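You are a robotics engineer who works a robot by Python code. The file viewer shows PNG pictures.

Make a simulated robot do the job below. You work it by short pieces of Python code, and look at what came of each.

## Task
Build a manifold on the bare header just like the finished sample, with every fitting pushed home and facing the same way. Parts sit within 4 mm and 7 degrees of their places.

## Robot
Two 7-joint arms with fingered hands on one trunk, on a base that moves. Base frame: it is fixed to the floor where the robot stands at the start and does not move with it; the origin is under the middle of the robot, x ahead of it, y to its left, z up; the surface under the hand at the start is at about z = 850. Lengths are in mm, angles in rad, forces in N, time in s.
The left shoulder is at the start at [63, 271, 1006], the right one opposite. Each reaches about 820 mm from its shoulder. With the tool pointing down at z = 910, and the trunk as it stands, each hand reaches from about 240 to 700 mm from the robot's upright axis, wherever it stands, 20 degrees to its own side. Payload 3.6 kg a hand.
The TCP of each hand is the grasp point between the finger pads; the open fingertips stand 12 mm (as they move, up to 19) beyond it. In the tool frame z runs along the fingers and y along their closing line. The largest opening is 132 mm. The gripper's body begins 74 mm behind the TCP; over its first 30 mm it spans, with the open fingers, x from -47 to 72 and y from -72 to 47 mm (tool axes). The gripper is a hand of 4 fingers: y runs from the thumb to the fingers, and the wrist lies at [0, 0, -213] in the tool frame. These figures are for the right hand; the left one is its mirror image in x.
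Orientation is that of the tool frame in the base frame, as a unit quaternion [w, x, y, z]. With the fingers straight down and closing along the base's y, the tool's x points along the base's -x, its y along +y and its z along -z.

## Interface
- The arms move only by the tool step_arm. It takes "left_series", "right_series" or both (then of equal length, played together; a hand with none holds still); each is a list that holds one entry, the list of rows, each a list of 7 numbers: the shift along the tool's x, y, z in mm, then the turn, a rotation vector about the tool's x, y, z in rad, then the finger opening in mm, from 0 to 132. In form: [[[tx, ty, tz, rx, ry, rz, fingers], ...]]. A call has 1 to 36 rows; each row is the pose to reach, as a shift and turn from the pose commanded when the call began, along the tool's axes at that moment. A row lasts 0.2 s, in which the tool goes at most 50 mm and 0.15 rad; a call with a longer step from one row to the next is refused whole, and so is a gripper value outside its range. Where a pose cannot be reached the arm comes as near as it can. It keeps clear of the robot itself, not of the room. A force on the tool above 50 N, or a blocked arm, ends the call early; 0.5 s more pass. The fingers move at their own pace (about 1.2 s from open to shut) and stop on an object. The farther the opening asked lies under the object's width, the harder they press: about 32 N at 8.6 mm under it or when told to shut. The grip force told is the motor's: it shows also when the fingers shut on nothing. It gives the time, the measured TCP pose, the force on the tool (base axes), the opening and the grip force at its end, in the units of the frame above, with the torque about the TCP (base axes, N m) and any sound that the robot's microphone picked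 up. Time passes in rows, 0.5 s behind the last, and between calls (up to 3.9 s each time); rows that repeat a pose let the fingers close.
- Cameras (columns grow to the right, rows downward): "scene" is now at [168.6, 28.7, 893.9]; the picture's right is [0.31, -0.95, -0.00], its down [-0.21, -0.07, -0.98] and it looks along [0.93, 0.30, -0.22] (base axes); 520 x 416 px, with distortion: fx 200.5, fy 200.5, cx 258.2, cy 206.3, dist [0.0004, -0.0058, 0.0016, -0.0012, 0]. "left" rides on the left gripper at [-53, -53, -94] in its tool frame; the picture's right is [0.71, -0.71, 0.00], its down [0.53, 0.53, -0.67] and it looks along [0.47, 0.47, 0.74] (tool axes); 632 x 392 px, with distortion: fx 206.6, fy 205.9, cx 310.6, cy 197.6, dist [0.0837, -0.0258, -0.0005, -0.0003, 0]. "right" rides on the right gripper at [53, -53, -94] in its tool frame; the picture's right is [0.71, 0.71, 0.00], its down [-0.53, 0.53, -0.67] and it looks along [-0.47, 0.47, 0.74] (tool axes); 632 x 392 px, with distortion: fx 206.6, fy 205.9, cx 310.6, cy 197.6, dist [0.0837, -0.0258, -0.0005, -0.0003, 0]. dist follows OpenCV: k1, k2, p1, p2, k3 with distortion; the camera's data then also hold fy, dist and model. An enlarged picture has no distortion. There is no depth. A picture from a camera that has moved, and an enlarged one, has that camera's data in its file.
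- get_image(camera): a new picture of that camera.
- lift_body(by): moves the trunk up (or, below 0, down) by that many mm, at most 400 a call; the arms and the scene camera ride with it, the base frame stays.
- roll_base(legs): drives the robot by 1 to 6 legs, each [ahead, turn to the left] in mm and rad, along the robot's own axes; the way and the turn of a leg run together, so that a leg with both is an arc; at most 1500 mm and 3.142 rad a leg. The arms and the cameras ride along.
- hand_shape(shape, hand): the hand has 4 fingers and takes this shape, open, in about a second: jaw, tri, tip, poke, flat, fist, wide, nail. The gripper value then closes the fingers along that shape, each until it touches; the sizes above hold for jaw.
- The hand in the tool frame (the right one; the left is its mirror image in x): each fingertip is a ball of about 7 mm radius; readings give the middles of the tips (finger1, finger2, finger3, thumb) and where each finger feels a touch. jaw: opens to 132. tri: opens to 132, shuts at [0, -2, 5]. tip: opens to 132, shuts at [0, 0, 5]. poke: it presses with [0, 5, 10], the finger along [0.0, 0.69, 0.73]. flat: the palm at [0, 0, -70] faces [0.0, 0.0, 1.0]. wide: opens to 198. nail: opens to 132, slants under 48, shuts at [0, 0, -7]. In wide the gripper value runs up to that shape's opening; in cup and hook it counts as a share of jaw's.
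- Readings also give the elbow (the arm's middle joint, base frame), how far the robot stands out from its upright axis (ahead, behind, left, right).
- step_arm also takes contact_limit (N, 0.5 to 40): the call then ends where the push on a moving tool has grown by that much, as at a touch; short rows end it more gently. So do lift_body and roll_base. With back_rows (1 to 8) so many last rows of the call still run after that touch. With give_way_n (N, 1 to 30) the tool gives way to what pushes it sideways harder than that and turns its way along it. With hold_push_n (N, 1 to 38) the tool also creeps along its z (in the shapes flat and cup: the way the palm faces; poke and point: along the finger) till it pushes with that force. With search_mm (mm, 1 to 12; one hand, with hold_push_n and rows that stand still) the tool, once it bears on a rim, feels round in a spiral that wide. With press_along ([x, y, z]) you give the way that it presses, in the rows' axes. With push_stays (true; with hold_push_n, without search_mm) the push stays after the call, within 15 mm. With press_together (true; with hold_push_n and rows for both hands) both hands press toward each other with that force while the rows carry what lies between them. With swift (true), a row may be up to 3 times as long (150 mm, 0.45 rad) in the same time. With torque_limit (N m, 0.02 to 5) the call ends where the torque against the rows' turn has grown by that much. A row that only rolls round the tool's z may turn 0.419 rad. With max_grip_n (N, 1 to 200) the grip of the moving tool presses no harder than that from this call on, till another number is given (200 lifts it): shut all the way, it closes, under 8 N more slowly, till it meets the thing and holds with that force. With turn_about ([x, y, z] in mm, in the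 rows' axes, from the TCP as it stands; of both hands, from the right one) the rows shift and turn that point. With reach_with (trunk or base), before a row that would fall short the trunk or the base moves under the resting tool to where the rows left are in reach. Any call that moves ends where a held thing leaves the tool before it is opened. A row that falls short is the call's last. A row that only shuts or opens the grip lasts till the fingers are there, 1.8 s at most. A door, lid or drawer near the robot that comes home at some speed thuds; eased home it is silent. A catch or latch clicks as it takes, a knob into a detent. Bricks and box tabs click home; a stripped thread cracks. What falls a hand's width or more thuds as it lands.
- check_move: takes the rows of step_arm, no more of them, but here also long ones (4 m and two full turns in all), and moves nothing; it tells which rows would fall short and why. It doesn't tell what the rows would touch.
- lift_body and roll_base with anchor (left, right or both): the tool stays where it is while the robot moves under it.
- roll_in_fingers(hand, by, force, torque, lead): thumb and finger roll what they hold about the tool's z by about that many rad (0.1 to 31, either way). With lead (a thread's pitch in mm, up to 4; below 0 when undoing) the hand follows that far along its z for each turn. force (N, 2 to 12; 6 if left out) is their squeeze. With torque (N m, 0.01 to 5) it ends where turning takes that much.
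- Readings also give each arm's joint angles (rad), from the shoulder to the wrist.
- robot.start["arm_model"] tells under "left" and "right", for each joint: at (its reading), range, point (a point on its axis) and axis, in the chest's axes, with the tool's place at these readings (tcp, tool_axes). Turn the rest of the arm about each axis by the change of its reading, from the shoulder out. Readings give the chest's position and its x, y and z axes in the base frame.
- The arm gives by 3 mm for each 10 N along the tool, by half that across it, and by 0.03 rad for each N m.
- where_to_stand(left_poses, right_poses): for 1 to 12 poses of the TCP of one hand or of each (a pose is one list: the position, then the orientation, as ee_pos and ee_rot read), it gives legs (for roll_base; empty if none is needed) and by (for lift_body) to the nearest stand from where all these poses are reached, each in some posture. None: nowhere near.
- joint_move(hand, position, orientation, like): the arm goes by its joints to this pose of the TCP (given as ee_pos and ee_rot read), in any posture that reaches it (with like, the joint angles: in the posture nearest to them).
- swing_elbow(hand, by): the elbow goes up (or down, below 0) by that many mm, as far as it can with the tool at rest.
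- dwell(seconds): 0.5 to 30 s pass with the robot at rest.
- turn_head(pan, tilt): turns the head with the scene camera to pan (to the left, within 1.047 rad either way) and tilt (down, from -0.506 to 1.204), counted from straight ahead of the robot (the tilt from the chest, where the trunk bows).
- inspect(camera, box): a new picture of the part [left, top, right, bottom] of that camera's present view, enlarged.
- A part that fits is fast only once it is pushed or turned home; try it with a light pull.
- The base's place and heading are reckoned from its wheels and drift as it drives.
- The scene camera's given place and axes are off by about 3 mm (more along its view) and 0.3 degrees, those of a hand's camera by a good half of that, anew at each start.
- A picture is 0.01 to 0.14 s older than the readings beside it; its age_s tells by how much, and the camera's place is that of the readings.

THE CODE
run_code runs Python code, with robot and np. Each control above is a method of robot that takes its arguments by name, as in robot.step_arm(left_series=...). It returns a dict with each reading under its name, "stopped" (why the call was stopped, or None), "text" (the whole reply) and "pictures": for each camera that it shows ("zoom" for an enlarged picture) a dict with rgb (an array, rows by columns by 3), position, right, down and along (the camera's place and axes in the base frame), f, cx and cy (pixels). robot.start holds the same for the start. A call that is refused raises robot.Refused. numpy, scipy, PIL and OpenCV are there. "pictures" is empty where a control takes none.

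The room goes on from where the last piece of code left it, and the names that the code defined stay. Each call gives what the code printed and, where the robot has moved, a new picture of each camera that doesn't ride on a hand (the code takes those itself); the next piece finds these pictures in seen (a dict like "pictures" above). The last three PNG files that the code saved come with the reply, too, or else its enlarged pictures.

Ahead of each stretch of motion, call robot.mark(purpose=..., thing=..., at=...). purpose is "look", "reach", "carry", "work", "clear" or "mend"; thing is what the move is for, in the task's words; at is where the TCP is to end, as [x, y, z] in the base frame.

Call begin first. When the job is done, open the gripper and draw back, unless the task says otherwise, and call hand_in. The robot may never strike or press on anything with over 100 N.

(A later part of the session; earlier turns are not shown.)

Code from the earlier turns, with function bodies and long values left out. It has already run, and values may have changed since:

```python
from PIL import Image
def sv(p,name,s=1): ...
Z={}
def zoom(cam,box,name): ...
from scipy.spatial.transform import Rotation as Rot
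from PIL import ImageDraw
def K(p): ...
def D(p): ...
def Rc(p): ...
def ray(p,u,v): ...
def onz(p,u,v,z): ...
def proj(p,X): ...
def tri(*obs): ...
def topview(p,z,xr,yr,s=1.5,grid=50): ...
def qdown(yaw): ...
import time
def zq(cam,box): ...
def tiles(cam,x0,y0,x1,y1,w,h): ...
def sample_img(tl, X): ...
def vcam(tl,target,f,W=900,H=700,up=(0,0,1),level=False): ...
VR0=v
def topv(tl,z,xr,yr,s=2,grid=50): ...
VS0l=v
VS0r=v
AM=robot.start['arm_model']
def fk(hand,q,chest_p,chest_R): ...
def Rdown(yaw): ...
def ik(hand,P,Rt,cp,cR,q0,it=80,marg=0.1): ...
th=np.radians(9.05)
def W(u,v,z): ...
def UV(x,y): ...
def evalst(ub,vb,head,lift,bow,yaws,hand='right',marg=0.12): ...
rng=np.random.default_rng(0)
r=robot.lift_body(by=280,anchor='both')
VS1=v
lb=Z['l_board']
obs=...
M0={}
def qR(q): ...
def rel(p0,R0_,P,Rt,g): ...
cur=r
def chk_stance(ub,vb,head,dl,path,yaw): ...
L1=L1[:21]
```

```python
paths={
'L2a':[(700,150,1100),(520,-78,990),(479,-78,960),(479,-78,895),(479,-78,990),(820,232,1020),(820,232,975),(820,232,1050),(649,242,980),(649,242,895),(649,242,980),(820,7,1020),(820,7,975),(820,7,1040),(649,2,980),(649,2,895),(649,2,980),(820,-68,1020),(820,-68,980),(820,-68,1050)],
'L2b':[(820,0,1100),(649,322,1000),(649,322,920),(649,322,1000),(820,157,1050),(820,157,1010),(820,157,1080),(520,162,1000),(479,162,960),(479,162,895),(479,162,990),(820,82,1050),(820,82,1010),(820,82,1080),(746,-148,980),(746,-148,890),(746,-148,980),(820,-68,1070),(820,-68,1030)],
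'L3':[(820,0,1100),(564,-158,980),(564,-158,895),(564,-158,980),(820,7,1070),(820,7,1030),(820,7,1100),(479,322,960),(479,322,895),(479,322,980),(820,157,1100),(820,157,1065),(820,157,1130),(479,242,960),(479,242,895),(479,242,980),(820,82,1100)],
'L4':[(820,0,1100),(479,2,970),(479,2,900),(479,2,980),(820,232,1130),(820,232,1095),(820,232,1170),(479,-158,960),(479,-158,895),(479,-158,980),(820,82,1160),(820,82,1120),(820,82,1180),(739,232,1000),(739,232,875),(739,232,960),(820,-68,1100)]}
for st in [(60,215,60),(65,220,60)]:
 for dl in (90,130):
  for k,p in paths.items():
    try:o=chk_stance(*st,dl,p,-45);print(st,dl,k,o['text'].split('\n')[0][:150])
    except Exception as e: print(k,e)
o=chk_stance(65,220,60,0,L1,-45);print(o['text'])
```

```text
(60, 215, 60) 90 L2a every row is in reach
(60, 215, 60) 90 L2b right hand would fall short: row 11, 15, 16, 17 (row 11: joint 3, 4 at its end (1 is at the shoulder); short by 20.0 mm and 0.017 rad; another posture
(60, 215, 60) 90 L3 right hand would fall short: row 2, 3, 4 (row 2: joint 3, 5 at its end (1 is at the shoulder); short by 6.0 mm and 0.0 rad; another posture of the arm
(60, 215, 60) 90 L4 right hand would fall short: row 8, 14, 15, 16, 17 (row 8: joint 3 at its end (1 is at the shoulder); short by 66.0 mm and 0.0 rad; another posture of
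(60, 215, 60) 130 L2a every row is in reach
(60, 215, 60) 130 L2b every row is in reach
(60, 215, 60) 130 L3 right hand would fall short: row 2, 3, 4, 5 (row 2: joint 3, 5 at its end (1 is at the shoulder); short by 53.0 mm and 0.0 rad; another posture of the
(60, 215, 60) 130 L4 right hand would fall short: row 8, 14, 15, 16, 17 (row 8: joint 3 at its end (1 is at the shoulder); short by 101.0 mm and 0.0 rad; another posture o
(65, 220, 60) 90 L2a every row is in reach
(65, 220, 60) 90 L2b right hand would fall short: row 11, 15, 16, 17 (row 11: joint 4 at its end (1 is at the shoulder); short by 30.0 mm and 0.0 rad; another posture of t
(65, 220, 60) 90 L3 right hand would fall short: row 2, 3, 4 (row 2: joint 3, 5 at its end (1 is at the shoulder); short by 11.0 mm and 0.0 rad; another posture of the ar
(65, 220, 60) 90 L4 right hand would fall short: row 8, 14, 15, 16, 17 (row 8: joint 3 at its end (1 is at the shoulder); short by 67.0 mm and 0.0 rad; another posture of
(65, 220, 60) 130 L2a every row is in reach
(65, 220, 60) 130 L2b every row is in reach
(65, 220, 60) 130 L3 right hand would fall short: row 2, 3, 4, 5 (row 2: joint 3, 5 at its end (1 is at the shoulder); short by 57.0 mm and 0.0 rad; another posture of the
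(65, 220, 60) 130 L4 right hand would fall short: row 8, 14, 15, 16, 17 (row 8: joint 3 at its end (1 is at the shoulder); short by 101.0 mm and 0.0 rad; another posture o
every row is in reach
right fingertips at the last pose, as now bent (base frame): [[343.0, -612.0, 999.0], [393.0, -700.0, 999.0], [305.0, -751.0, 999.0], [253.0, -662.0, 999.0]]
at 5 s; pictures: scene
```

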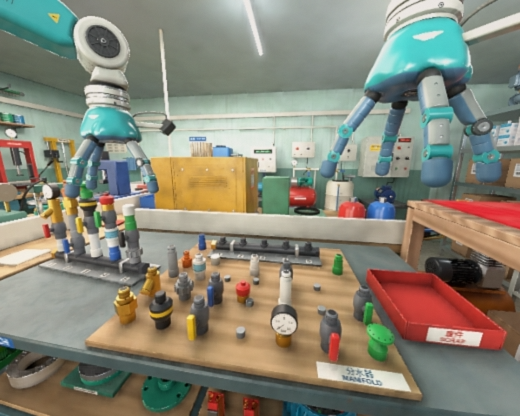

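```python
def chest(ub,vb,head,dl):
    Rz=Rot.from_euler('z',head+9.05,degrees=True).as_matrix()
    return W(ub,vb,0)+Rz@np.array([-1.4,-2.7,1251.3+dl]),Rz
def family(st,dl,p,yaw,n=60):
    c,Rr=chest(*st,dl);rg=np.array(AM['right']['range']);sol=[]
    for i in range(n):
        q,e,pts=ik2(W(*p),Rdown(9.05+yaw),c,Rr,rng.uniform(rg[:,0],rg[:,1]))
        if e<1: sol.append((q,Rr.T@(pts[3]-pts[1])))
    return sol
def ik2(P,Rt,cp,cR,q0,it=40,marg=0.02):
    rg=np.array(AM['right']['range']);lo=rg[:,0]+marg;hi=rg[:,1]-marg;lo[3]=0.2;q=np.clip(q0,lo,hi)
    for k in range(it):
        p,R,pts,ax=fk('right',q,cp,cR)
        e=np.r_[(P-p)/300,Rot.from_matrix(Rt@R.T).as_rotvec()]
        if np.linalg.norm(e)<1e-3: break
        J=np.vstack([np.cross(ax,p-pts).T/300,ax.T]);free=np.ones(7)
        for _ in range(3):
            Jf=J*free;dq=Jf.T@np.linalg.solve(Jf@Jf.T+1e-3*np.eye(6),e)
            bad=((dq>0)&(q>hi-1e-6))|((dq<0)&(q<lo+1e-6))
            if not bad.any():break
            free[bad]=0
        q=np.clip(q+dq*min(1,0.5/max(np.abs(dq).max(),1e-9)),lo,hi)
    return q,np.linalg.norm(e)*300,pts
np.set_printoptions(suppress=True,linewidth=200)
for nm,p in [('Vg',(564,-158,900)),('rose',(479,-158,900)),('Vy',(479,162,900)),('p3',(820,82,1030)),('hex',(479,322,900))]:
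    s=family((60,215,60),130,p,-45,80);print(nm,len(s))
    s=[x for x in s if x[0][5]<0]
    s.sort(key=lambda x:x[1][0])
    for q,el in s[::max(1,len(s)//9)]: print('  ',q.round(2),el.round())
```

```text
Vg 76
   [-1.01  0.58  0.54  1.67  1.04 -1.12 -0.5 ] [-238. -148. -141.]
   [-0.96  0.49  0.63  1.68  0.98 -1.22 -0.56] [-234. -129. -164.]
   [-0.81  0.32  0.84  1.68  0.81 -1.42 -0.72] [-212.  -93. -211.]
   [ 2.17  2.3   2.55  1.55  2.38 -0.09 -0.9 ] [-106. -295.  -15.]
   [-1.    1.55 -0.56  1.67  1.82 -0.07 -0.25] [ -81. -303.    8.]
   [-0.89  1.6  -0.74  1.68 -2.84 -0.02 -1.82] [ -64. -307.   10.]
   [ 2.62  2.19  1.94  1.53 -2.01 -0.15 -2.6 ] [ -53. -308.  -23.]
   [-0.74  1.65 -0.94  1.69 -1.76 -0.07 -2.85] [ -49. -309.   12.]
   [ 0.18  1.66 -2.08  1.69 -1.52 -0.33 -2.93] [   2. -313.    2.]
   [ 0.46  0.45  2.47  1.68 -0.64 -1.58 -2.21] [ 117. -145. -252.]
rose 44
   [-1.08  0.25  0.64  1.87  0.88 -1.21 -0.62] [-264.  -51. -161.]
   [-0.56 -0.12  1.32  1.89  0.5  -1.66 -1.16] [-150.   23. -274.]
   [ 2.06  2.33  2.48  1.75 -0.68 -0.15  2.09] [-126. -287.  -10.]
   [ 2.15  2.3   2.36  1.74 -0.86 -0.18  2.32] [-113. -292.  -13.]
   [-1.11  1.49 -0.58  1.87 -0.28 -0.19  1.76] [-107. -295.    8.]
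   [-1.06  1.52 -0.66  1.87 -0.44 -0.2   1.95] [ -97. -298.    8.]
   [-0.81  1.6  -1.    1.88 -0.8  -0.28  2.4 ] [ -66. -306.    6.]
   [ 0.34  1.53 -2.46  1.87 -1.09 -0.64  2.96] [  19. -311.  -32.]
   [ 0.17  0.03  2.22  1.88 -0.15 -1.81 -1.96] [  35.  -33. -310.]
   [ 0.39  0.28  2.54  1.87 -0.46 -1.69 -2.31] [  98.  -99. -281.]
Vy 42
   [-0.53  0.32  0.06  2.17  0.35 -1.65  0.25] [-133.  -91. -269.]
   [-0.47 -0.03  0.28  2.18  0.13 -1.74 -0.12] [-111.    7. -293.]
   [-0.44 -0.14  0.37  2.18  0.05 -1.75 -0.25] [ -97.   37. -296.]
   [-0.34  1.1  -0.55  2.19  0.64 -1.22  1.01] [ -52. -270. -151.]
   [-0.23  1.21 -0.71  2.19  0.65 -1.14  1.13] [ -25. -285. -128.]
   [ 0.17  1.37 -1.23  2.21  0.62 -0.95  1.42] [  39. -300.  -84.]
   [ 0.83  1.35 -2.05  2.2   0.45 -0.76  1.85] [ 122. -285.  -48.]
   [ 1.13  1.19 -2.45  2.19  0.26 -0.66  2.22] [ 180. -254.  -37.]
   [ 1.18 -0.38  2.53  2.19 -0.57 -1.25 -1.74] [ 225.  140. -167.]
   [ 1.19 -0.37  2.55  2.19 -0.57 -1.24 -1.76] [ 228.  137. -165.]
p3 46
   [-0.13  1.18  0.22  1.23  1.18 -1.52 -0.18] [   2. -292. -114.]
   [-0.14  1.46 -0.2   1.22  1.58 -1.22 -0.12] [  10. -310.  -42.]
   [ 0.03  1.62 -0.61  1.24  1.83 -1.04 -0.15] [  27. -312.   -1.]
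   [ 0.12  1.65 -0.77  1.24  1.9  -1.   -0.17] [  32. -312.    8.]
   [ 0.35  1.7  -1.09  1.25  2.01 -0.93 -0.2 ] [  40. -310.   22.]
   [ 1.35  1.64 -2.45  1.24  2.49 -0.71 -0.44] [  83. -298.   49.]
   [ 1.39  1.62 -2.5   1.24  2.53 -0.7  -0.46] [  87. -297.   50.]
   [ 0.85  0.53  1.74  1.26 -0.9  -1.69 -1.35] [ 220. -153. -163.]
   [ 1.41  0.89  2.54  1.24 -1.85 -0.99 -1.49] [ 243. -198.   -5.]
   [ 1.07  0.6   2.04  1.25 -1.23 -1.46 -1.47] [ 249. -157. -108.]
   [ 1.27  0.74  2.31  1.24 -1.55 -1.21 -1.52] [ 256. -174.  -51.]
hex 39
   [-0.09  0.19 -0.09  1.91  0.18 -1.8   0.39] [   1.  -55. -308.]
   [-0.05 -0.26  0.28  1.91 -0.24 -1.79 -0.1 ] [  15.   72. -305.]
   [-0.04 -0.3   0.32  1.92 -0.28 -1.78 -0.15] [  19.   84. -301.]
   [ 0.02  0.6  -0.45  1.92  0.54 -1.64  0.82] [  32. -166. -264.]
   [ 0.17  0.82 -0.72  1.93  0.72 -1.47  1.06] [  69. -214. -219.]
   [ 0.18  0.84 -0.74  1.93  0.73 -1.45  1.07] [  72. -217. -215.]
   [ 0.23  0.88 -0.81  1.93  0.76 -1.41  1.12] [  81. -223. -204.]
   [ 1.24  0.95 -2.18  1.93  0.93 -0.67  1.83] [ 243. -193.  -46.]
   [ 1.31  0.91 -2.28  1.93  0.91 -0.6   1.92] [ 255. -179.  -37.]
   [ 1.32  0.9  -2.3   1.93  0.91 -0.59  1.93] [ 257. -176.  -36.]
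   [ 1.34  0.88 -2.34  1.93  0.9  -0.57  1.97] [ 261. -170.  -32.]
   [ 1.36  0.86 -2.36  1.93  0.89 -0.55  1.99] [ 264. -166.  -30.]
   [ 1.42  0.8  -2.46  1.93  0.84 -0.48  2.11] [ 276. -147.  -22.]
   [ 1.47  0.73 -2.55  1.92  0.76 -0.42  2.26] [ 286. -127.  -15.]
   [ 1.47  0.73 -2.55  1.92  0.76 -0.42  2.26] [ 286. -126.  -15.]
at 5 s; pictures: none, as the robot has not moved
```

```python
def brief(r,h='right'):
    print('t',r['time'],'pos',r[h+'_ee_pos'],'UV',UV(*r[h+'_ee_pos'][:2]),'rot',r[h+'_ee_rot'],'F',r[h+'_force'],'T',r[h+'_ft_torque'],'gap',r[h+'_finger_gap'],'grip',r[h+'_grip_force'],'stopped',r['stopped'])
    ex=[l for l in r['text'].split('\n') if not l.startswith(('time','left_','right_','trunk','robot x','stands','chest','head'))]
    if ex: print('  >>',ex)
robot.mark(purpose='clear',thing='idle left hand',at=[320,290,1140])
s=[0.1,0.35,0.65,0.9,1.0]
r=robot.step_arm(left_series=[[[110*a,-86*a,0,0,0,0,132-70*a] for a in s]]);brief(r,'left')
robot.mark(purpose='reach',thing='bare header',at=[221,592,1175])
r=robot.roll_base(legs=[[0,float(np.radians(99.2))],[221,float(np.radians(-30))]]);print(r['text'])
```

```text
t 6.7 pos [316.7, 290.0, 1142.9] UV (358.4, 236.6) rot [-0.001, 0.0, 1.0, 0.0] F [-0.2, 0.3, -0.4] T [-0.01, 0.01, 0.02] gap 61.1 grip 0.1 stopped None
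  >> ["left joints allow a turn about the tool's z of: [2.443, -3.665]"]
time: 13.5
left_ee_pos: [-96.3, 609.3, 1142.8]
left_ee_rot: [0.0, -0.563, 0.826, 0.0]
left_force: [-0.3, -0.7, -0.7]
left_ft_torque: [0.0, 0.0, -0.02]
left_finger_gap: 62.7
left_grip_force: 0.0
left_shape: jaw
left_fingertips: [[-38.0, -0.5, 4.7], [-0.7, 38.1, 4.1], [38.5, -0.3, 5.6], [-0.1, -37.8, 4.7]]
left_joint angles: [2.288, 1.475, -2.126, 2.335, -1.157, 1.215, -0.531]
left_elbow: [-365.4, 542.7, 1447.4]
right_ee_pos: [254.7, 576.1, 1178.6]
right_ee_rot: [0.0, -0.563, 0.826, 0.001]
right_force: [0.1, -0.1, 0.3]
right_ft_torque: [-0.01, -0.01, 0.02]
right_finger_gap: 132.0
right_grip_force: 0.0
right_shape: jaw
right_fingertips: [[72.0, -0.6, 5.2], [-0.4, 72.3, 4.5], [-72.4, -0.5, 4.7], [-0.2, -73.0, 4.7]]
right_joint angles: [2.154, 0.653, -1.772, 1.644, 2.21, -1.265, -0.356]
right_elbow: [447.8, 372.4, 1460.9]
trunk travel left (down, up): [-531.0, 145.0]
robot x, y, heading: [62.0, 205.6, 1.196]
stands out: [496.0, 254.0, 589.0, 369.0]
chest position: [58.4, 208.1, 1253.6]
chest axes: [[0.3661, 0.9306, -0.006], [-0.9306, 0.3661, 0.0], [0.0022, 0.0056, 1.0]]
head pan, tilt: [0.312, 0.218]
at 14 s; pictures: scene
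```

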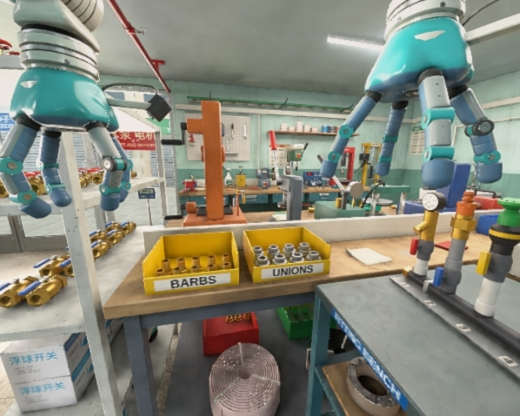

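```python
print(r['stopped'])
robot.mark(purpose='look',thing='board, header and sample',at=[255,576,1179])
r=robot.turn_head(pan=-1.04,tilt=0.5);print(r['stopped'],r['head pan, tilt'])
S2=robot.get_image(camera='scene')['pictures']['scene'];print({k:v for k,v in S2.items() if k!='rgb'})
sv(S2,'a.png',2)
R2=robot.get_image(camera='right')['pictures']['right'];sv(R2,'b.png',2)
```

```text
None
None [-1.04, 0.497]
{'position': array([ 176.1,  292.1, 1156.9]), 'right': array([ 0.1555, -0.9878,  0.0008]), 'down': array([-0.472 , -0.075 , -0.8784]), 'along': array([ 0.8678,  0.1363, -0.4779]), 'f': 200.5, 'cx': 258.2, 'cy': 206.3, 'fy': 200.5, 'dist': array([ 0.0004, -0.0058,  0.0016, -0.0012,  0.    ]), 'model': 'radial', 'age_s': 0.013}
at 15 s; pictures: scene, a.png, b.png
```

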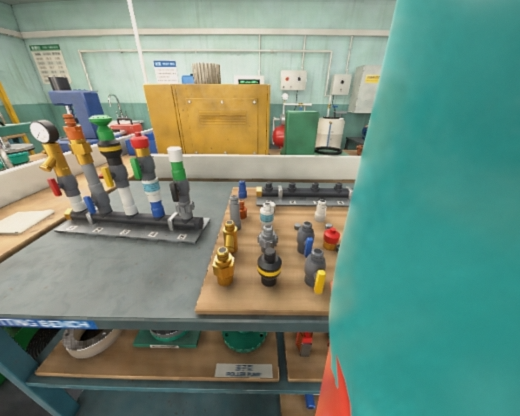

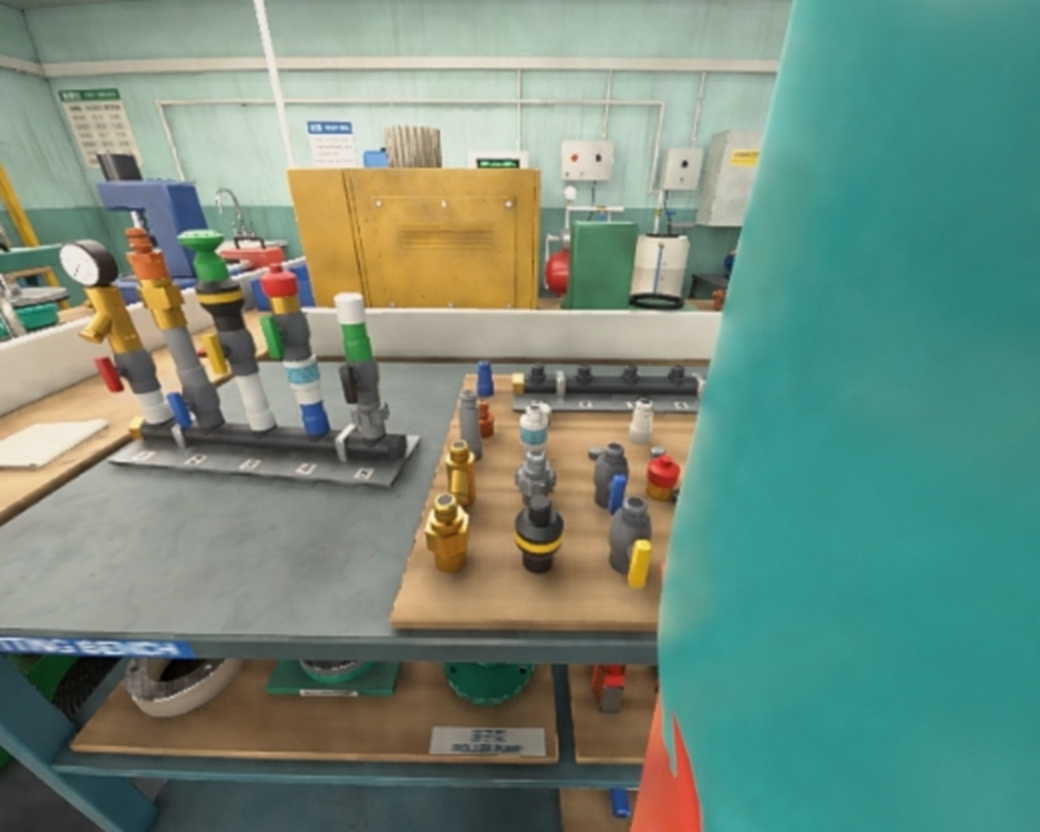

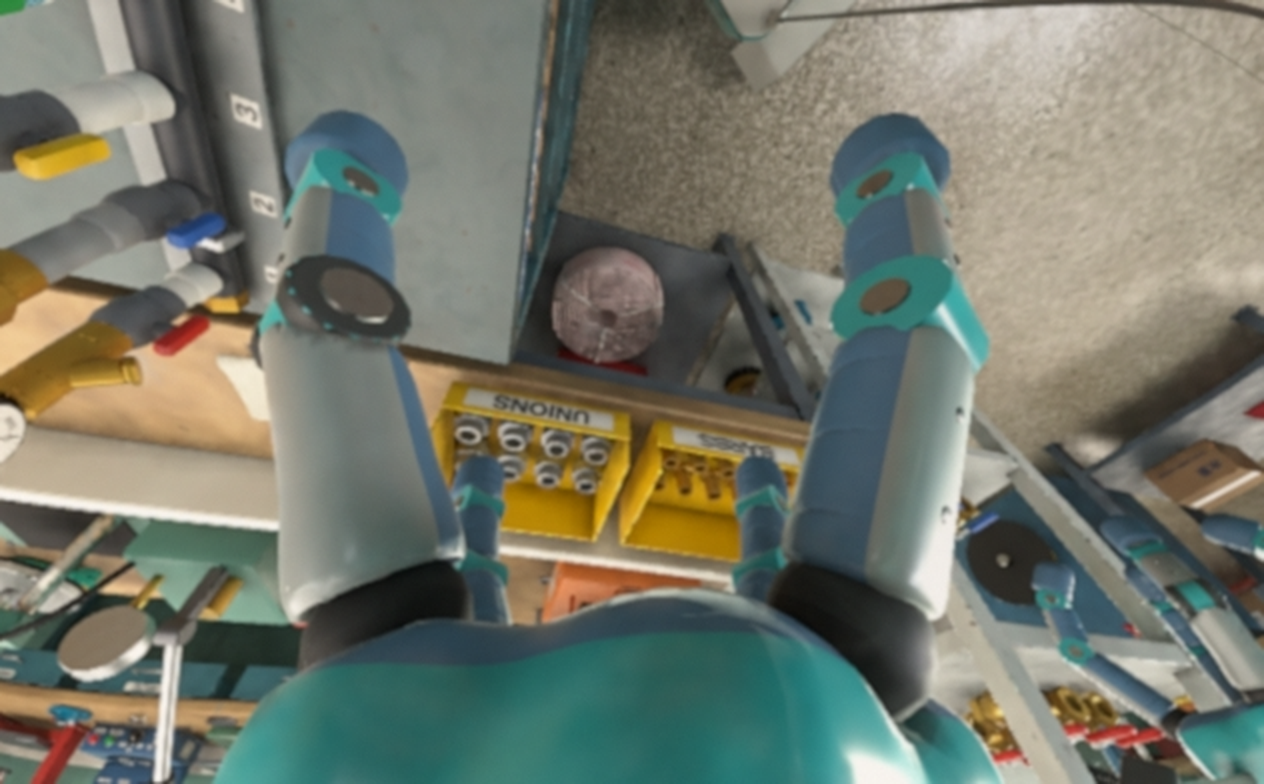

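```python
TS2=tiles('scene',20,105,370,330,88,70)+[S2]
v=vcam(TS2,[620,300,890],1200,1000,800);VS2=v
im=Image.fromarray(v['rgb']);d=ImageDraw.Draw(im)
for k,X in M0.items():
    a,b=proj(v,X)[0];d.ellipse([a-2,b-2,a+2,b+2],fill='magenta');d.text((a+4,b-12),k,fill='magenta')
im.save('a.png')
v=vcam(TS2,[560,680,980],1100,1200,850,level=True);sv(v,'b.png');VS2s=v
TR2=tiles('right',0,0,160,240,106,66)+[R2]
```

```text
at 15 s; pictures: a.png, b.png
```

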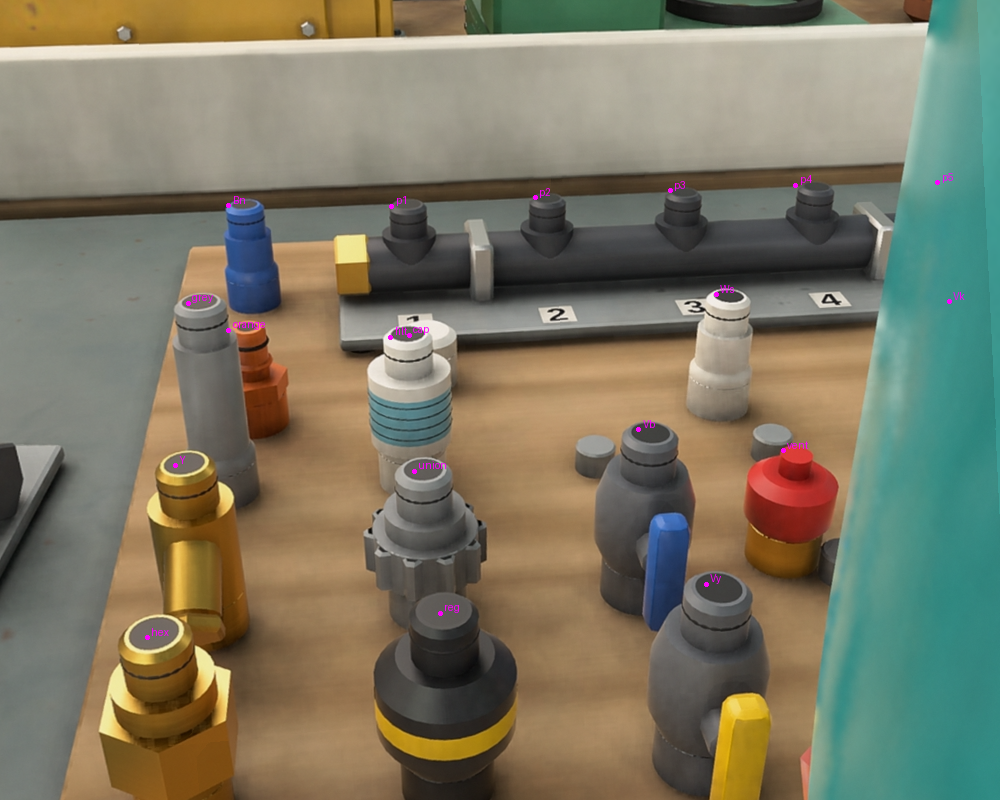

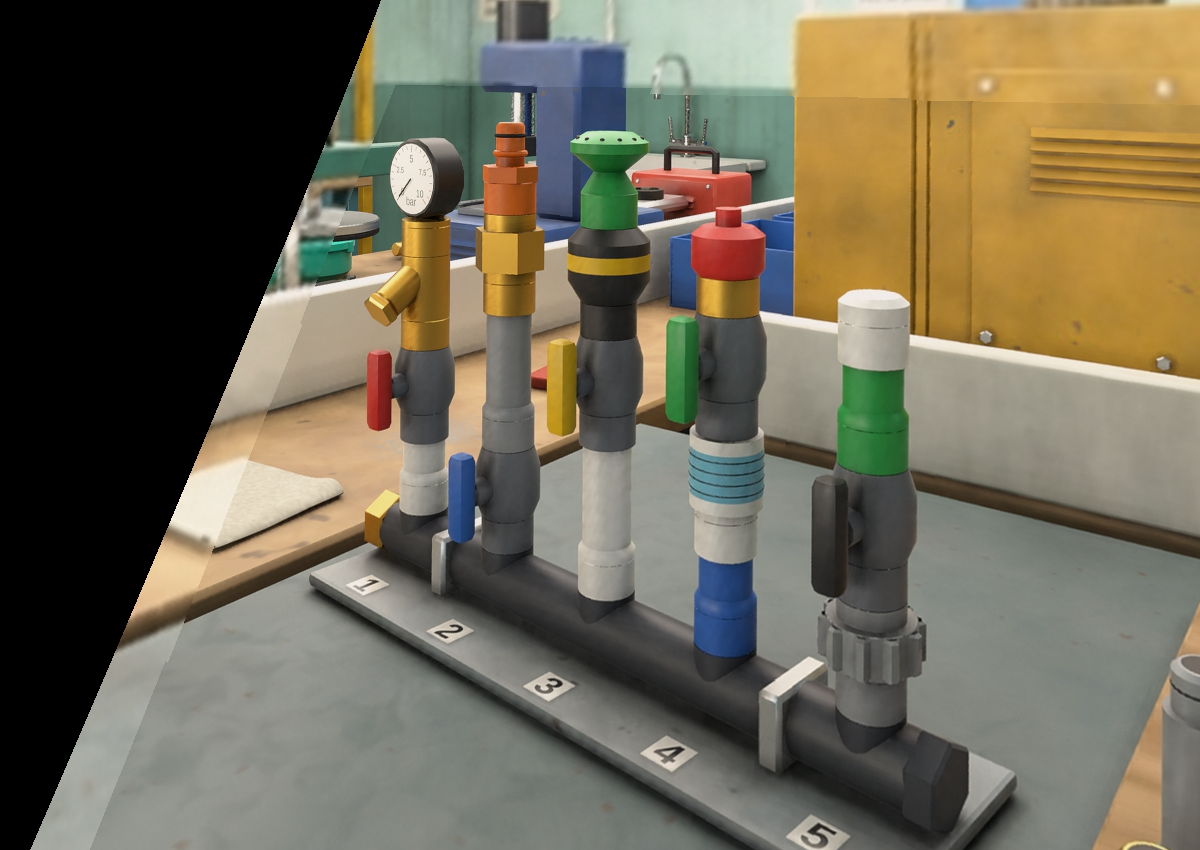

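```python
from scipy.optimize import least_squares
o2={'hex':(156,633),'reg':(444,608),'Vy':(718,588),'Y':(185,464),'union':(423,469),'Vb':(650,433),'vent':(795,454),'grey':(200,300),'filt':(408,334),'Ws':(727,296),'Bn':(245,203),'p1':(408,203),'p2':(547,198),'p3':(683,192),'p4':(816,187)}
nom={'hex':(479,322),'reg':(479,242),'Vy':(479,162),'Y':(564,322),'union':(564,242),'Vb':(564,162),'grey':(649,322),'filt':(649,242),'p1':(820,232),'p2':(820,157),'p3':(820,82),'p4':(820,7)}
def T2(x,X):
    c,s=np.cos(x[2]),np.sin(x[2]);X=np.array(X,float);d=X[:2]-[600,250]
    return np.r_[600+x[0]+c*d[0]-s*d[1],250+x[1]+s*d[0]+c*d[1],X[2]+x[3]]
def res(x): return np.concatenate([proj(VS2,T2(x,W(*nom[k],M0[k][2]) if k in nom else M0[k]))[0]-o2[k] for k in o2])
f=least_squares(res,[0,0,0,0]);print(f.x,np.degrees(f.x[2]),f.fun.round(1));XO=f.x
# sample in new frame
for nm,uv in [('1',(367,585)),('2',(449,631)),('3',(548,686)),('4',(668,753)),('5',(817,834))]: print(nm,onz(VS2s,*uv,857).round(1))
topv(TS2,857,(480,660),(470,920),s=2.5).save('a.png')
v=vcam(TR2,[560,740,980],900,900,900);sv(v,'b.png');VR2=v
```

```text
[-0.26477588 -4.20923062 -0.0143802   0.04278421] -0.8239250428418964 [-2.1 -1.1  0.1  0.2  1.6 -0.9 -0.5 -1.7  0.7 -2.3  1.3 -1.6 -1.5 -1.5 -0.4  1.4  0.2  4.6  0.9 -0.3 -2.8  0.8  0.5  3.8  1.  -0.1  1.1 -0.3  0.2  2.7]
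1 [529.2 841.2 857. ]
2 [531.4 765.5 857. ]
3 [533.9 689.5 857. ]
4 [536.3 613.7 857. ]
5 [539.6 538.6 857. ]
at 15 s; pictures: a.png, b.png
```

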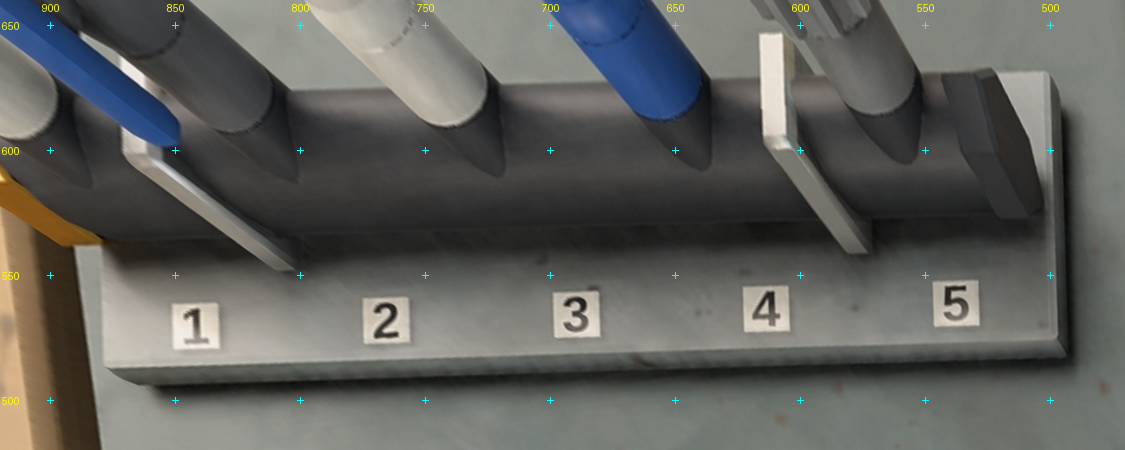

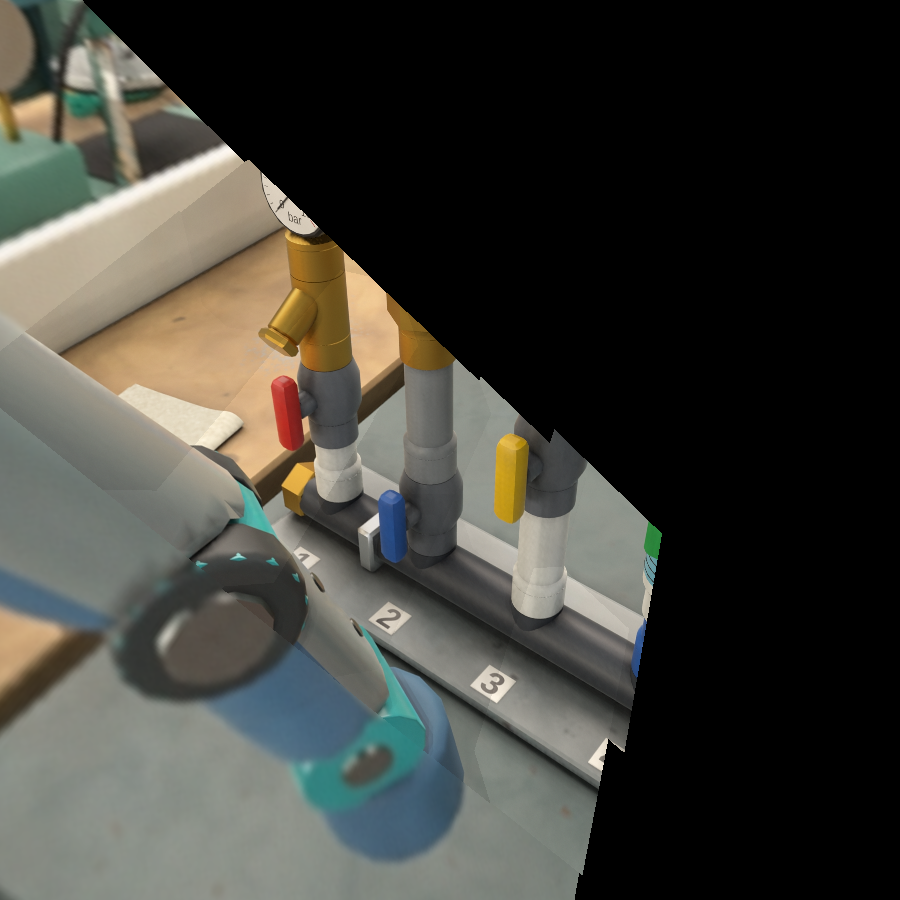

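```python
ths=np.radians(1.95);ns=np.array([np.cos(ths),np.sin(ths)]);ts=np.array([-np.sin(ths),np.cos(ths)])
def lat(p,u,v,P):  # signed horizontal distance of P from the ray, and ray bearing
    o,d=ray(p,u,v);h=d[:2]/np.linalg.norm(d[:2]);w=np.array(P[:2])-o[:2]
    return h[0]*w[1]-h[1]*w[0],np.degrees(np.arctan2(h[1],h[0]))
ax=[(424,490),(508,540),(607,580),(726,635),(872,700)]
f=least_squares(lambda x:[lat(VS2s,*ax[i],x+ts*75*(2-i))[0] for i in range(5)],[580,690]);print(f.x,f.fun.round(2));SP=[f.x+ts*75*(2-i) for i in range(5)]
def zat(p,u,v,P,r=0):
    o,d=ray(p,u,v);dist=np.linalg.norm(np.array(P[:2])-o[:2])-r
    return o[2]+d[2]/np.linalg.norm(d[:2])*dist
J=[[(424,516),(424,444),(425,351),(426,222),(426,138)],[(508,556),(508,452),(509,317),(510,217),(510,122)],[(607,602),(608,451),(609,341),(610,230),(610,131)],[(726,658),(727,564),(728,441),(729,318),(728,206)],[(872,727),(873,612),(874,475),(874,372),(874,297)]]
for i in range(5): print(i+1,[round(zat(VS2s,*uv,SP[i],14 if j<4 else 0),1) for j,uv in enumerate(J[i])])
for i,(hc,bc) in enumerate([((379.5,390),(426.5,385)),((461.5,497),(508.5,490)),((561.5,387),(610,380)),((682,370),(730,360)),((830,536),(875,520))]):
    l1,b=lat(VS2s,*hc,SP[i]);l0,_=lat(VS2s,*bc,SP[i])
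    print(i+1,'offset',round(l0-l1,1),'view angle',round(b-1.95,1),'=> r if facing front',round((l0-l1)/np.sin(np.radians(b-1.95)),1))
# loose valves: handle radius
for k,o in {'Vy':[(VS1,387,577),(VR0,211,482),(VS0l,624,104)],'Vr':[(VS1,947,642),(VR0,537,720),(VS0r,875,92)],'Vb':[(VS1,452,470),(VR0,317,398),(VS0l,778,127)],'Vg':[(VS1,1102,534),(VR0,772,671),(VS0r,1077,125)]}.items():
    X,e=tri(*o);d=X-M0[k];print(k,X,e,'r',np.hypot(*d[:2]).round(1),'yaw vs board',(np.degrees(np.arctan2(-d[1],-d[0]))-9.05).round(1))
sv(vcam(TS2,[*SP[1],1090],3000,700,600,level=True),'a.png')
sv(vcam(TS2,[*SP[4],930],3000,700,600,level=True),'b.png')
```

```text
[571.0286766  686.20887814] [-0.13  0.1   0.08 -0.   -0.05]
1 [np.float64(893.6), np.float64(936.0), np.float64(990.7), np.float64(1066.6), np.float64(1115.1)]
2 [np.float64(893.0), np.float64(949.3), np.float64(1022.3), np.float64(1076.5), np.float64(1127.2)]
3 [np.float64(893.1), np.float64(967.7), np.float64(1022.1), np.float64(1077.0), np.float64(1125.2)]
4 [np.float64(892.9), np.float64(935.0), np.float64(990.1), np.float64(1045.2), np.float64(1093.6)]
5 [np.float64(892.7), np.float64(938.8), np.float64(993.8), np.float64(1035.1), np.float64(1062.4)]
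1 offset 27.7 view angle 54.7 => r if facing front 33.9
2 offset 25.8 view angle 50.5 => r if facing front 33.5
3 offset 24.6 view angle 45.4 => r if facing front 34.6
4 offset 22.0 view angle 39.1 => r if facing front 34.9
5 offset 18.2 view angle 31.5 => r if facing front 34.8
Vy [415.9 231.2 917.5] [1.7, 1.4, 1.1] r 32.9 yaw vs board 1.1
Vr [452.5  -5.5 916.6] [2.0, 1.7, 1.7] r 33.1 yaw vs board -0.5
Vb [499.3 244.4 917.2] [1.6, 1.0, 0.9] r 33.3 yaw vs board 0.3
Vg [549.2 -71.3 915.7] [2.2, 2.8, 2.1] r 33.6 yaw vs board -2.0
at 15 s; pictures: a.png, b.png
```

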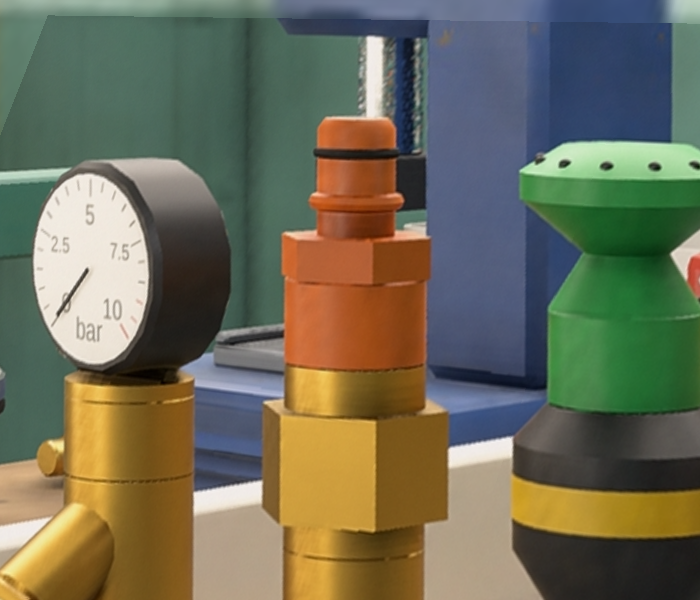

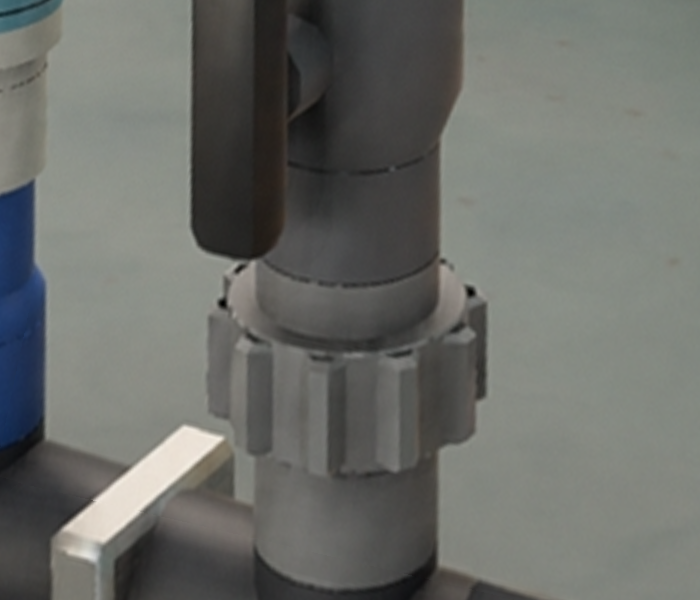

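```python
th_old=th
th=th_old+XO[2];nB=np.array([np.cos(th),np.sin(th)]);tB=np.array([-np.sin(th),np.cos(th)])
OB=T2(XO,[0,0,0])[:2];THB=np.degrees(th)
def W(u,v,z): return np.r_[OB+u*nB+v*tB,z]
def UV(x,y): 
    d=np.array([x,y])-OB;return round(float(d@nB),1),round(float(d@tB),1)
def UVZ(X): d=np.array(X[:2])-OB;return np.array([d@nB,d@tB,X[2]])
print(THB,OB,UV(62,205.6))
cur=r;cpN=np.array(r['chest position']);cRN=np.array(r['chest axes']).T
q0=np.array(r['right_joint angles']);print(fk('right',q0,cpN,cRN)[0],UVZ(fk('right',q0,cpN,cRN)[2][1]))
RG=Rdown(THB-45)
tgt=W(700,270,1040)
sol=[]
for i in range(120):
    rg=np.array(AM['right']['range']);q,e,pts=ik2(tgt,RG,cpN,cRN,rng.uniform(rg[:,0],rg[:,1]))
    if e<1 and q[5]<0: sol.append((q,pts[3]))
sol.sort(key=lambda x:x[0][2])
for q,el in sol[::4]: print(q.round(2),UVZ(el).round())
```

```text
8.226074957158104 [-3.79766716  4.44444323] (93.9, 189.7)
[ 255.11702188  576.765338   1178.68043625] [ 346.96928699   90.7461256  1284.54401564]
[ 2.13  1.64 -2.52  1.9   1.86 -1.02  0.63] [ 633.   28. 1397.]
[ 1.51  1.74 -1.77  1.92  1.75 -1.2   0.68] [ 642.    5. 1353.]
[ 0.81  1.71 -0.95  1.91  1.69 -1.34  0.7 ] [ 647.   -8. 1314.]
[ 0.38  1.53 -0.35  1.89  1.56 -1.58  0.71] [ 649.  -15. 1251.]
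[ 0.3   1.38 -0.15  1.88  1.45 -1.75  0.7 ] [ 646.  -11. 1206.]
[ 0.28  1.25 -0.03  1.88  1.34 -1.89  0.67] [ 640.   -1. 1169.]
[ 0.28  1.16  0.05  1.88  1.27 -1.98  0.64] [ 635.    9. 1146.]
[-0.72  2.55  0.07  1.81  2.46 -0.72  0.27] [ 582.   98. 1453.]
[-0.82  2.32  0.36  1.8   2.13 -0.91  0.5 ] [ 609.   50. 1417.]
[-1.13  2.18  0.8   1.78  1.93 -1.08  0.6 ] [ 624.   21. 1380.]
[ 1.27 -0.07  1.5   1.92 -1.28 -1.93 -1.26] [ 445.  369. 1159.]
at 15 s; pictures: none, as the robot has not moved
```

```python
for tg in [(700,270,1040),(680,200,1050),(640,220,1060)]:
    q1,e,_=ik2(W(*tg),RG,cpN,cRN,np.array([0.35,1.5,-0.3,1.9,1.55,-1.6,0.7]));print(tg,q1.round(2),e)
    for a in np.linspace(0,1,9):
        p,R,pts,_=fk('right',q0+a*(q1-q0),cpN,cRN)
        print('  ',UVZ(p).round(),'tilt',round(np.degrees(np.arccos(-R[2,2]))),'elbow',UVZ(pts[3]).round(),'to stack5',round(np.linalg.norm(p[:2]-SP[4])))
print([UV(*s) for s in SP])
```

```text
(700, 270, 1040) [ 0.36  1.5  -0.31  1.89  1.54 -1.61  0.71] 0.10648524914992039
code26:5: RuntimeWarning: invalid value encountered in arccos
  print('  ',UVZ(p).round(),'tilt',round(np.degrees(np.arccos(-R[2,2]))),'elbow',UVZ(pts[3]).round(),'to stack5',round(np.linalg.norm(p[:2]-SP[4])))
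Traceback (most recent call last):
  File "code26", line 5, in <module>
    print('  ',UVZ(p).round(),'tilt',round(np.degrees(np.arccos(-R[2,2]))),'elbow',UVZ(pts[3]).round(),'to stack5',round(np.linalg.norm(p[:2]-SP[4])))
                                     ~~~~~^^^^^^^^^^^^^^^^^^^^^^^^^^^^^^^^
ValueError: cannot convert float NaN to integer
at 15 s; pictures: none, as the robot has not moved
```

```python
for tg in [(700,270,1040),(680,200,1050),(640,220,1060)]:
    q1,e,_=ik2(W(*tg),RG,cpN,cRN,np.array([0.35,1.5,-0.3,1.9,1.55,-1.6,0.7]));print(tg,q1.round(2),e)
    for a in np.linspace(0,1,9):
        p,R,pts,_=fk('right',q0+a*(q1-q0),cpN,cRN)
        print('  ',UVZ(p).round(),'tilt',round(np.degrees(np.arccos(min(1,-R[2,2])))),'elbow',UVZ(pts[3]).round(),'to stack5',round(np.linalg.norm(p[:2]-SP[4])))
print([UV(*s) for s in SP])
```

```text
(700, 270, 1040) [ 0.36  1.5  -0.31  1.89  1.54 -1.61  0.71] 0.10648524914992039
   [ 338.  529. 1179.] tilt 0 elbow [ 500.  299. 1461.] to stack5 324
   [ 355.  523. 1159.] tilt 8 elbow [ 552.  293. 1409.] to stack5 305
   [ 387.  516. 1141.] tilt 15 elbow [ 596.  271. 1357.] to stack5 273
   [ 431.  503. 1120.] tilt 19 elbow [ 628.  235. 1308.] to stack5 227
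   [ 485.  480. 1097.] tilt 21 elbow [ 650.  188. 1268.] to stack5 169
   [ 544.  444. 1073.] tilt 20 elbow [ 662.  135. 1240.] to stack5 106
   [ 602.  394. 1052.] tilt 16 elbow [ 664.   80. 1227.] to stack5 69
   [ 655.  334. 1040.] tilt 9 elbow [ 659.   28. 1228.] to stack5 109
   [ 700.  270. 1040.] tilt 0 elbow [ 649.  -15. 1243.] to stack5 181
(680, 200, 1050) [-0.32  1.64  0.27  2.05  1.63 -1.5   0.67] 0.0053669584591028024
   [ 338.  529. 1179.] tilt 0 elbow [ 500.  299. 1461.] to stack5 324
   [ 344.  517. 1152.] tilt 14 elbow [ 565.  292. 1389.] to stack5 315
   [ 375.  505. 1131.] tilt 25 elbow [ 615.  257. 1316.] to stack5 282
   [ 427.  484. 1108.] tilt 32 elbow [ 646.  199. 1255.] to stack5 227
   [ 492.  447. 1080.] tilt 34 elbow [ 659.  128. 1214.] to stack5 159
   [ 556.  392. 1054.] tilt 31 elbow [ 658.   54. 1199.] to stack5 107
   [ 612.  323. 1038.] tilt 23 elbow [ 646.  -11. 1209.] to stack5 126
   [ 653.  255. 1037.] tilt 12 elbow [ 631.  -59. 1239.] to stack5 188
   [ 680.  200. 1050.] tilt 0 elbow [ 618.  -82. 1281.] to stack5 245
(640, 220, 1060) [-0.3   1.81  0.21  2.16  1.73 -1.36  0.81] 0.038807226289578875
   [ 338.  529. 1179.] tilt 0 elbow [ 500.  299. 1461.] to stack5 324
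   [ 347.  515. 1153.] tilt 15 elbow [ 569.  286. 1390.] to stack5 312
   [ 380.  500. 1133.] tilt 26 elbow [ 621.  245. 1320.] to stack5 276
   [ 433.  475. 1112.] tilt 33 elbow [ 652.  183. 1264.] to stack5 219
   [ 494.  435. 1088.] tilt 34 elbow [ 663.  109. 1231.] to stack5 156
   [ 552.  380. 1066.] tilt 31 elbow [ 660.   36. 1226.] to stack5 116
   [ 598.  318. 1054.] tilt 23 elbow [ 646.  -22. 1246.] to stack5 136
   [ 628.  260. 1054.] tilt 12 elbow [ 631.  -57. 1285.] to stack5 184
   [ 640.  220. 1060.] tilt 0 elbow [ 619.  -63. 1330.] to stack5 224
[(682.9, 741.6), (674.7, 667.1), (666.5, 592.5), (658.3, 518.0), (650.1, 443.4)]
at 15 s; pictures: none, as the robot has not moved
```

```python
from scipy.spatial.transform import Slerp
class St: pass
C=St();C.p=np.array(cur['right_ee_pos'],float);C.R=Rdown(np.degrees(1.196));C.g=132.
def plan(wps,acc=16,p0=None,R0_=None,g0=None):
    # wps: list of (P,R or None,g or None,vmax,blend)
    P=[np.array(C.p if p0 is None else p0,float)];Rs=[C.R if R0_ is None else R0_];G=[C.g if g0 is None else g0];V=[0];B=[0]
    for w in wps:
        P.append(np.array(w[0],float));Rs.append(Rs[-1] if w[1] is None else w[1]);G.append(G[-1] if w[2] is None else w[2]);V.append(w[3]);B.append(w[4] if len(w)>4 else 0)
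    n=len(P);Ls=[max(np.linalg.norm(P[i+1]-P[i]),1e-3) for i in range(n-1)];cs=np.r_[0,np.cumsum(Ls)]
    s=np.linspace(0,cs[-1],max(int(cs[-1]*2),40))
    X=np.stack([np.interp(s,cs,[p[k] for p in P]) for k in range(3)],1)
    for i in range(1,n-1):
        b=B[i]
        if np.isscalar(b): b=(b,b)
        b1=min(b[0],Ls[i-1]*(0.5 if i>1 and np.any(B[i-1]) else 0.98));b2=min(b[1],Ls[i]*(0.5 if i<n-2 and np.any(B[i+1]) else 0.98))
        if b1<=0 or b2<=0: continue
        A=P[i]-(P[i]-P[i-1])/Ls[i-1]*b1;E=P[i]+(P[i+1]-P[i])/Ls[i]*b2
        m=(s>=cs[i]-b1)&(s<=cs[i]+b2);t=((s[m]-cs[i]+b1)/(b1+b2))[:,None]
        X[m]=(1-t)**2*A+2*t*(1-t)*P[i]+t*t*E
    sl=Slerp(cs,Rot.from_matrix(np.array(Rs)));RR=sl(s)
    ds=np.maximum(np.linalg.norm(np.diff(X,axis=0),axis=1),1e-6);da=(RR[:-1].inv()*RR[1:]).magnitude()
    seg=np.clip(np.searchsorted(cs,(s[1:]+s[:-1])/2),1,n-1)
    vm=np.minimum(np.array(V)[seg],0.135*ds/np.maximum(da,1e-9))
    v=np.r_[0,np.minimum(vm[1:],vm[:-1]),0]
    for i in range(1,len(v)): v[i]=min(v[i],np.sqrt(v[i-1]**2+2*acc*ds[i-1]))
    for i in range(len(v)-2,-1,-1): v[i]=min(v[i],np.sqrt(v[i+1]**2+2*acc*ds[i]))
    T=np.r_[0,np.cumsum(2*ds/np.maximum(v[1:]+v[:-1],1e-9))];N=max(1,int(np.ceil(T[-1]-0.05)))
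    sk=np.interp(np.linspace(0,T[-1],N+1)[1:],T,s);sk[-1]=s[-1]
    return [(np.array([np.interp(a,s,X[:,k]) for k in range(3)]),sl(a).as_matrix(),float(np.interp(a,cs,G))) for a in sk]
def torows(seq): return [rel(C.p,C.R,p,R,round(g,1)) for p,R,g in seq]
def run(seq,check=True,**kw):
    global cur
    rows=torows(seq)
    if check:
        t=robot.check_move(right_series=[rows])['text'].split('\n')[0]
        if 'every row is in reach' not in t: print('NOT RUN:',t);raise RuntimeError('reach')
    cur=robot.step_arm(right_series=[rows],**kw)
    C.p,C.R,C.g=np.array(seq[-1][0]),seq[-1][1],seq[-1][2]
    st(cur,len(rows));return cur
def st(r,n=''):
    p=np.array(r['right_ee_pos']);Rm=qR(r['right_ee_rot']);e=np.degrees(Rot.from_matrix(Rm@C.R.T).as_rotvec())
    F=np.array(r['right_force']);Fu=[round(float(F[:2]@nB),1),round(float(F[:2]@tB),1),F[2]]
    print(f"[{n}] t={r['time']} UVZ={UVZ(p).round(1)} cmd={UVZ(C.p).round(1)} rotErr={e.round(2)} F={np.array(Fu)} T={r['right_ft_torque']} gap={r['right_finger_gap']} grip={r['right_grip_force']} stop={r['stopped']}")
    ex=[l for l in r['text'].split('\n') if not l.startswith(('time','left','right_ee','right_f','right_g','right_s','right_j','right_el','right joints','trunk','robot x','stands','chest','head'))]
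    if ex: print('   >>',ex)
robot.mark(purpose='reach',thing='blue nipple',at=W(837,320,960).round().tolist())
seq=plan([(W(560,320,1130),None,90,46,120),(W(837,320,1000),RG,58,46,25),(W(837,320,960),None,58,25)])
# spread the turn over the first two legs
seq=plan([(W(560,320,1130),Rdown(THB+8),90,46,120),(W(837,320,1000),RG,58,46,(60,35)),(W(837,320,960),None,58,25)])
run(seq);print(cur['right_joint angles'],cur['right_elbow'],cur['right_fingertips'],cur['chest position'])
H1=robot.get_image(camera='right')['pictures']['right'];sv(H1,'a.png',2)
```

```text
[18] t=20.2 UVZ=[837.5 320.3 962.1] cmd=[837. 320. 960.] rotErr=[0.25 0.04 0.16] F=[ 0.3 -0.7 -0.2] T=[0.01, 0.02, -0.01] gap=58.2 grip=0.0 stop=None
[1.463, 1.292, -2.077, 1.079, 2.176, -1.03, 0.112] [629.4, 232.0, 1307.6] [[35.6, 0.3, 5.3], [0.0, 36.2, 5.0], [-36.4, -0.3, 4.9], [0.0, -34.9, 5.2]] [59.4, 208.0, 1252.2]
at 20 s; pictures: scene, a.png
```

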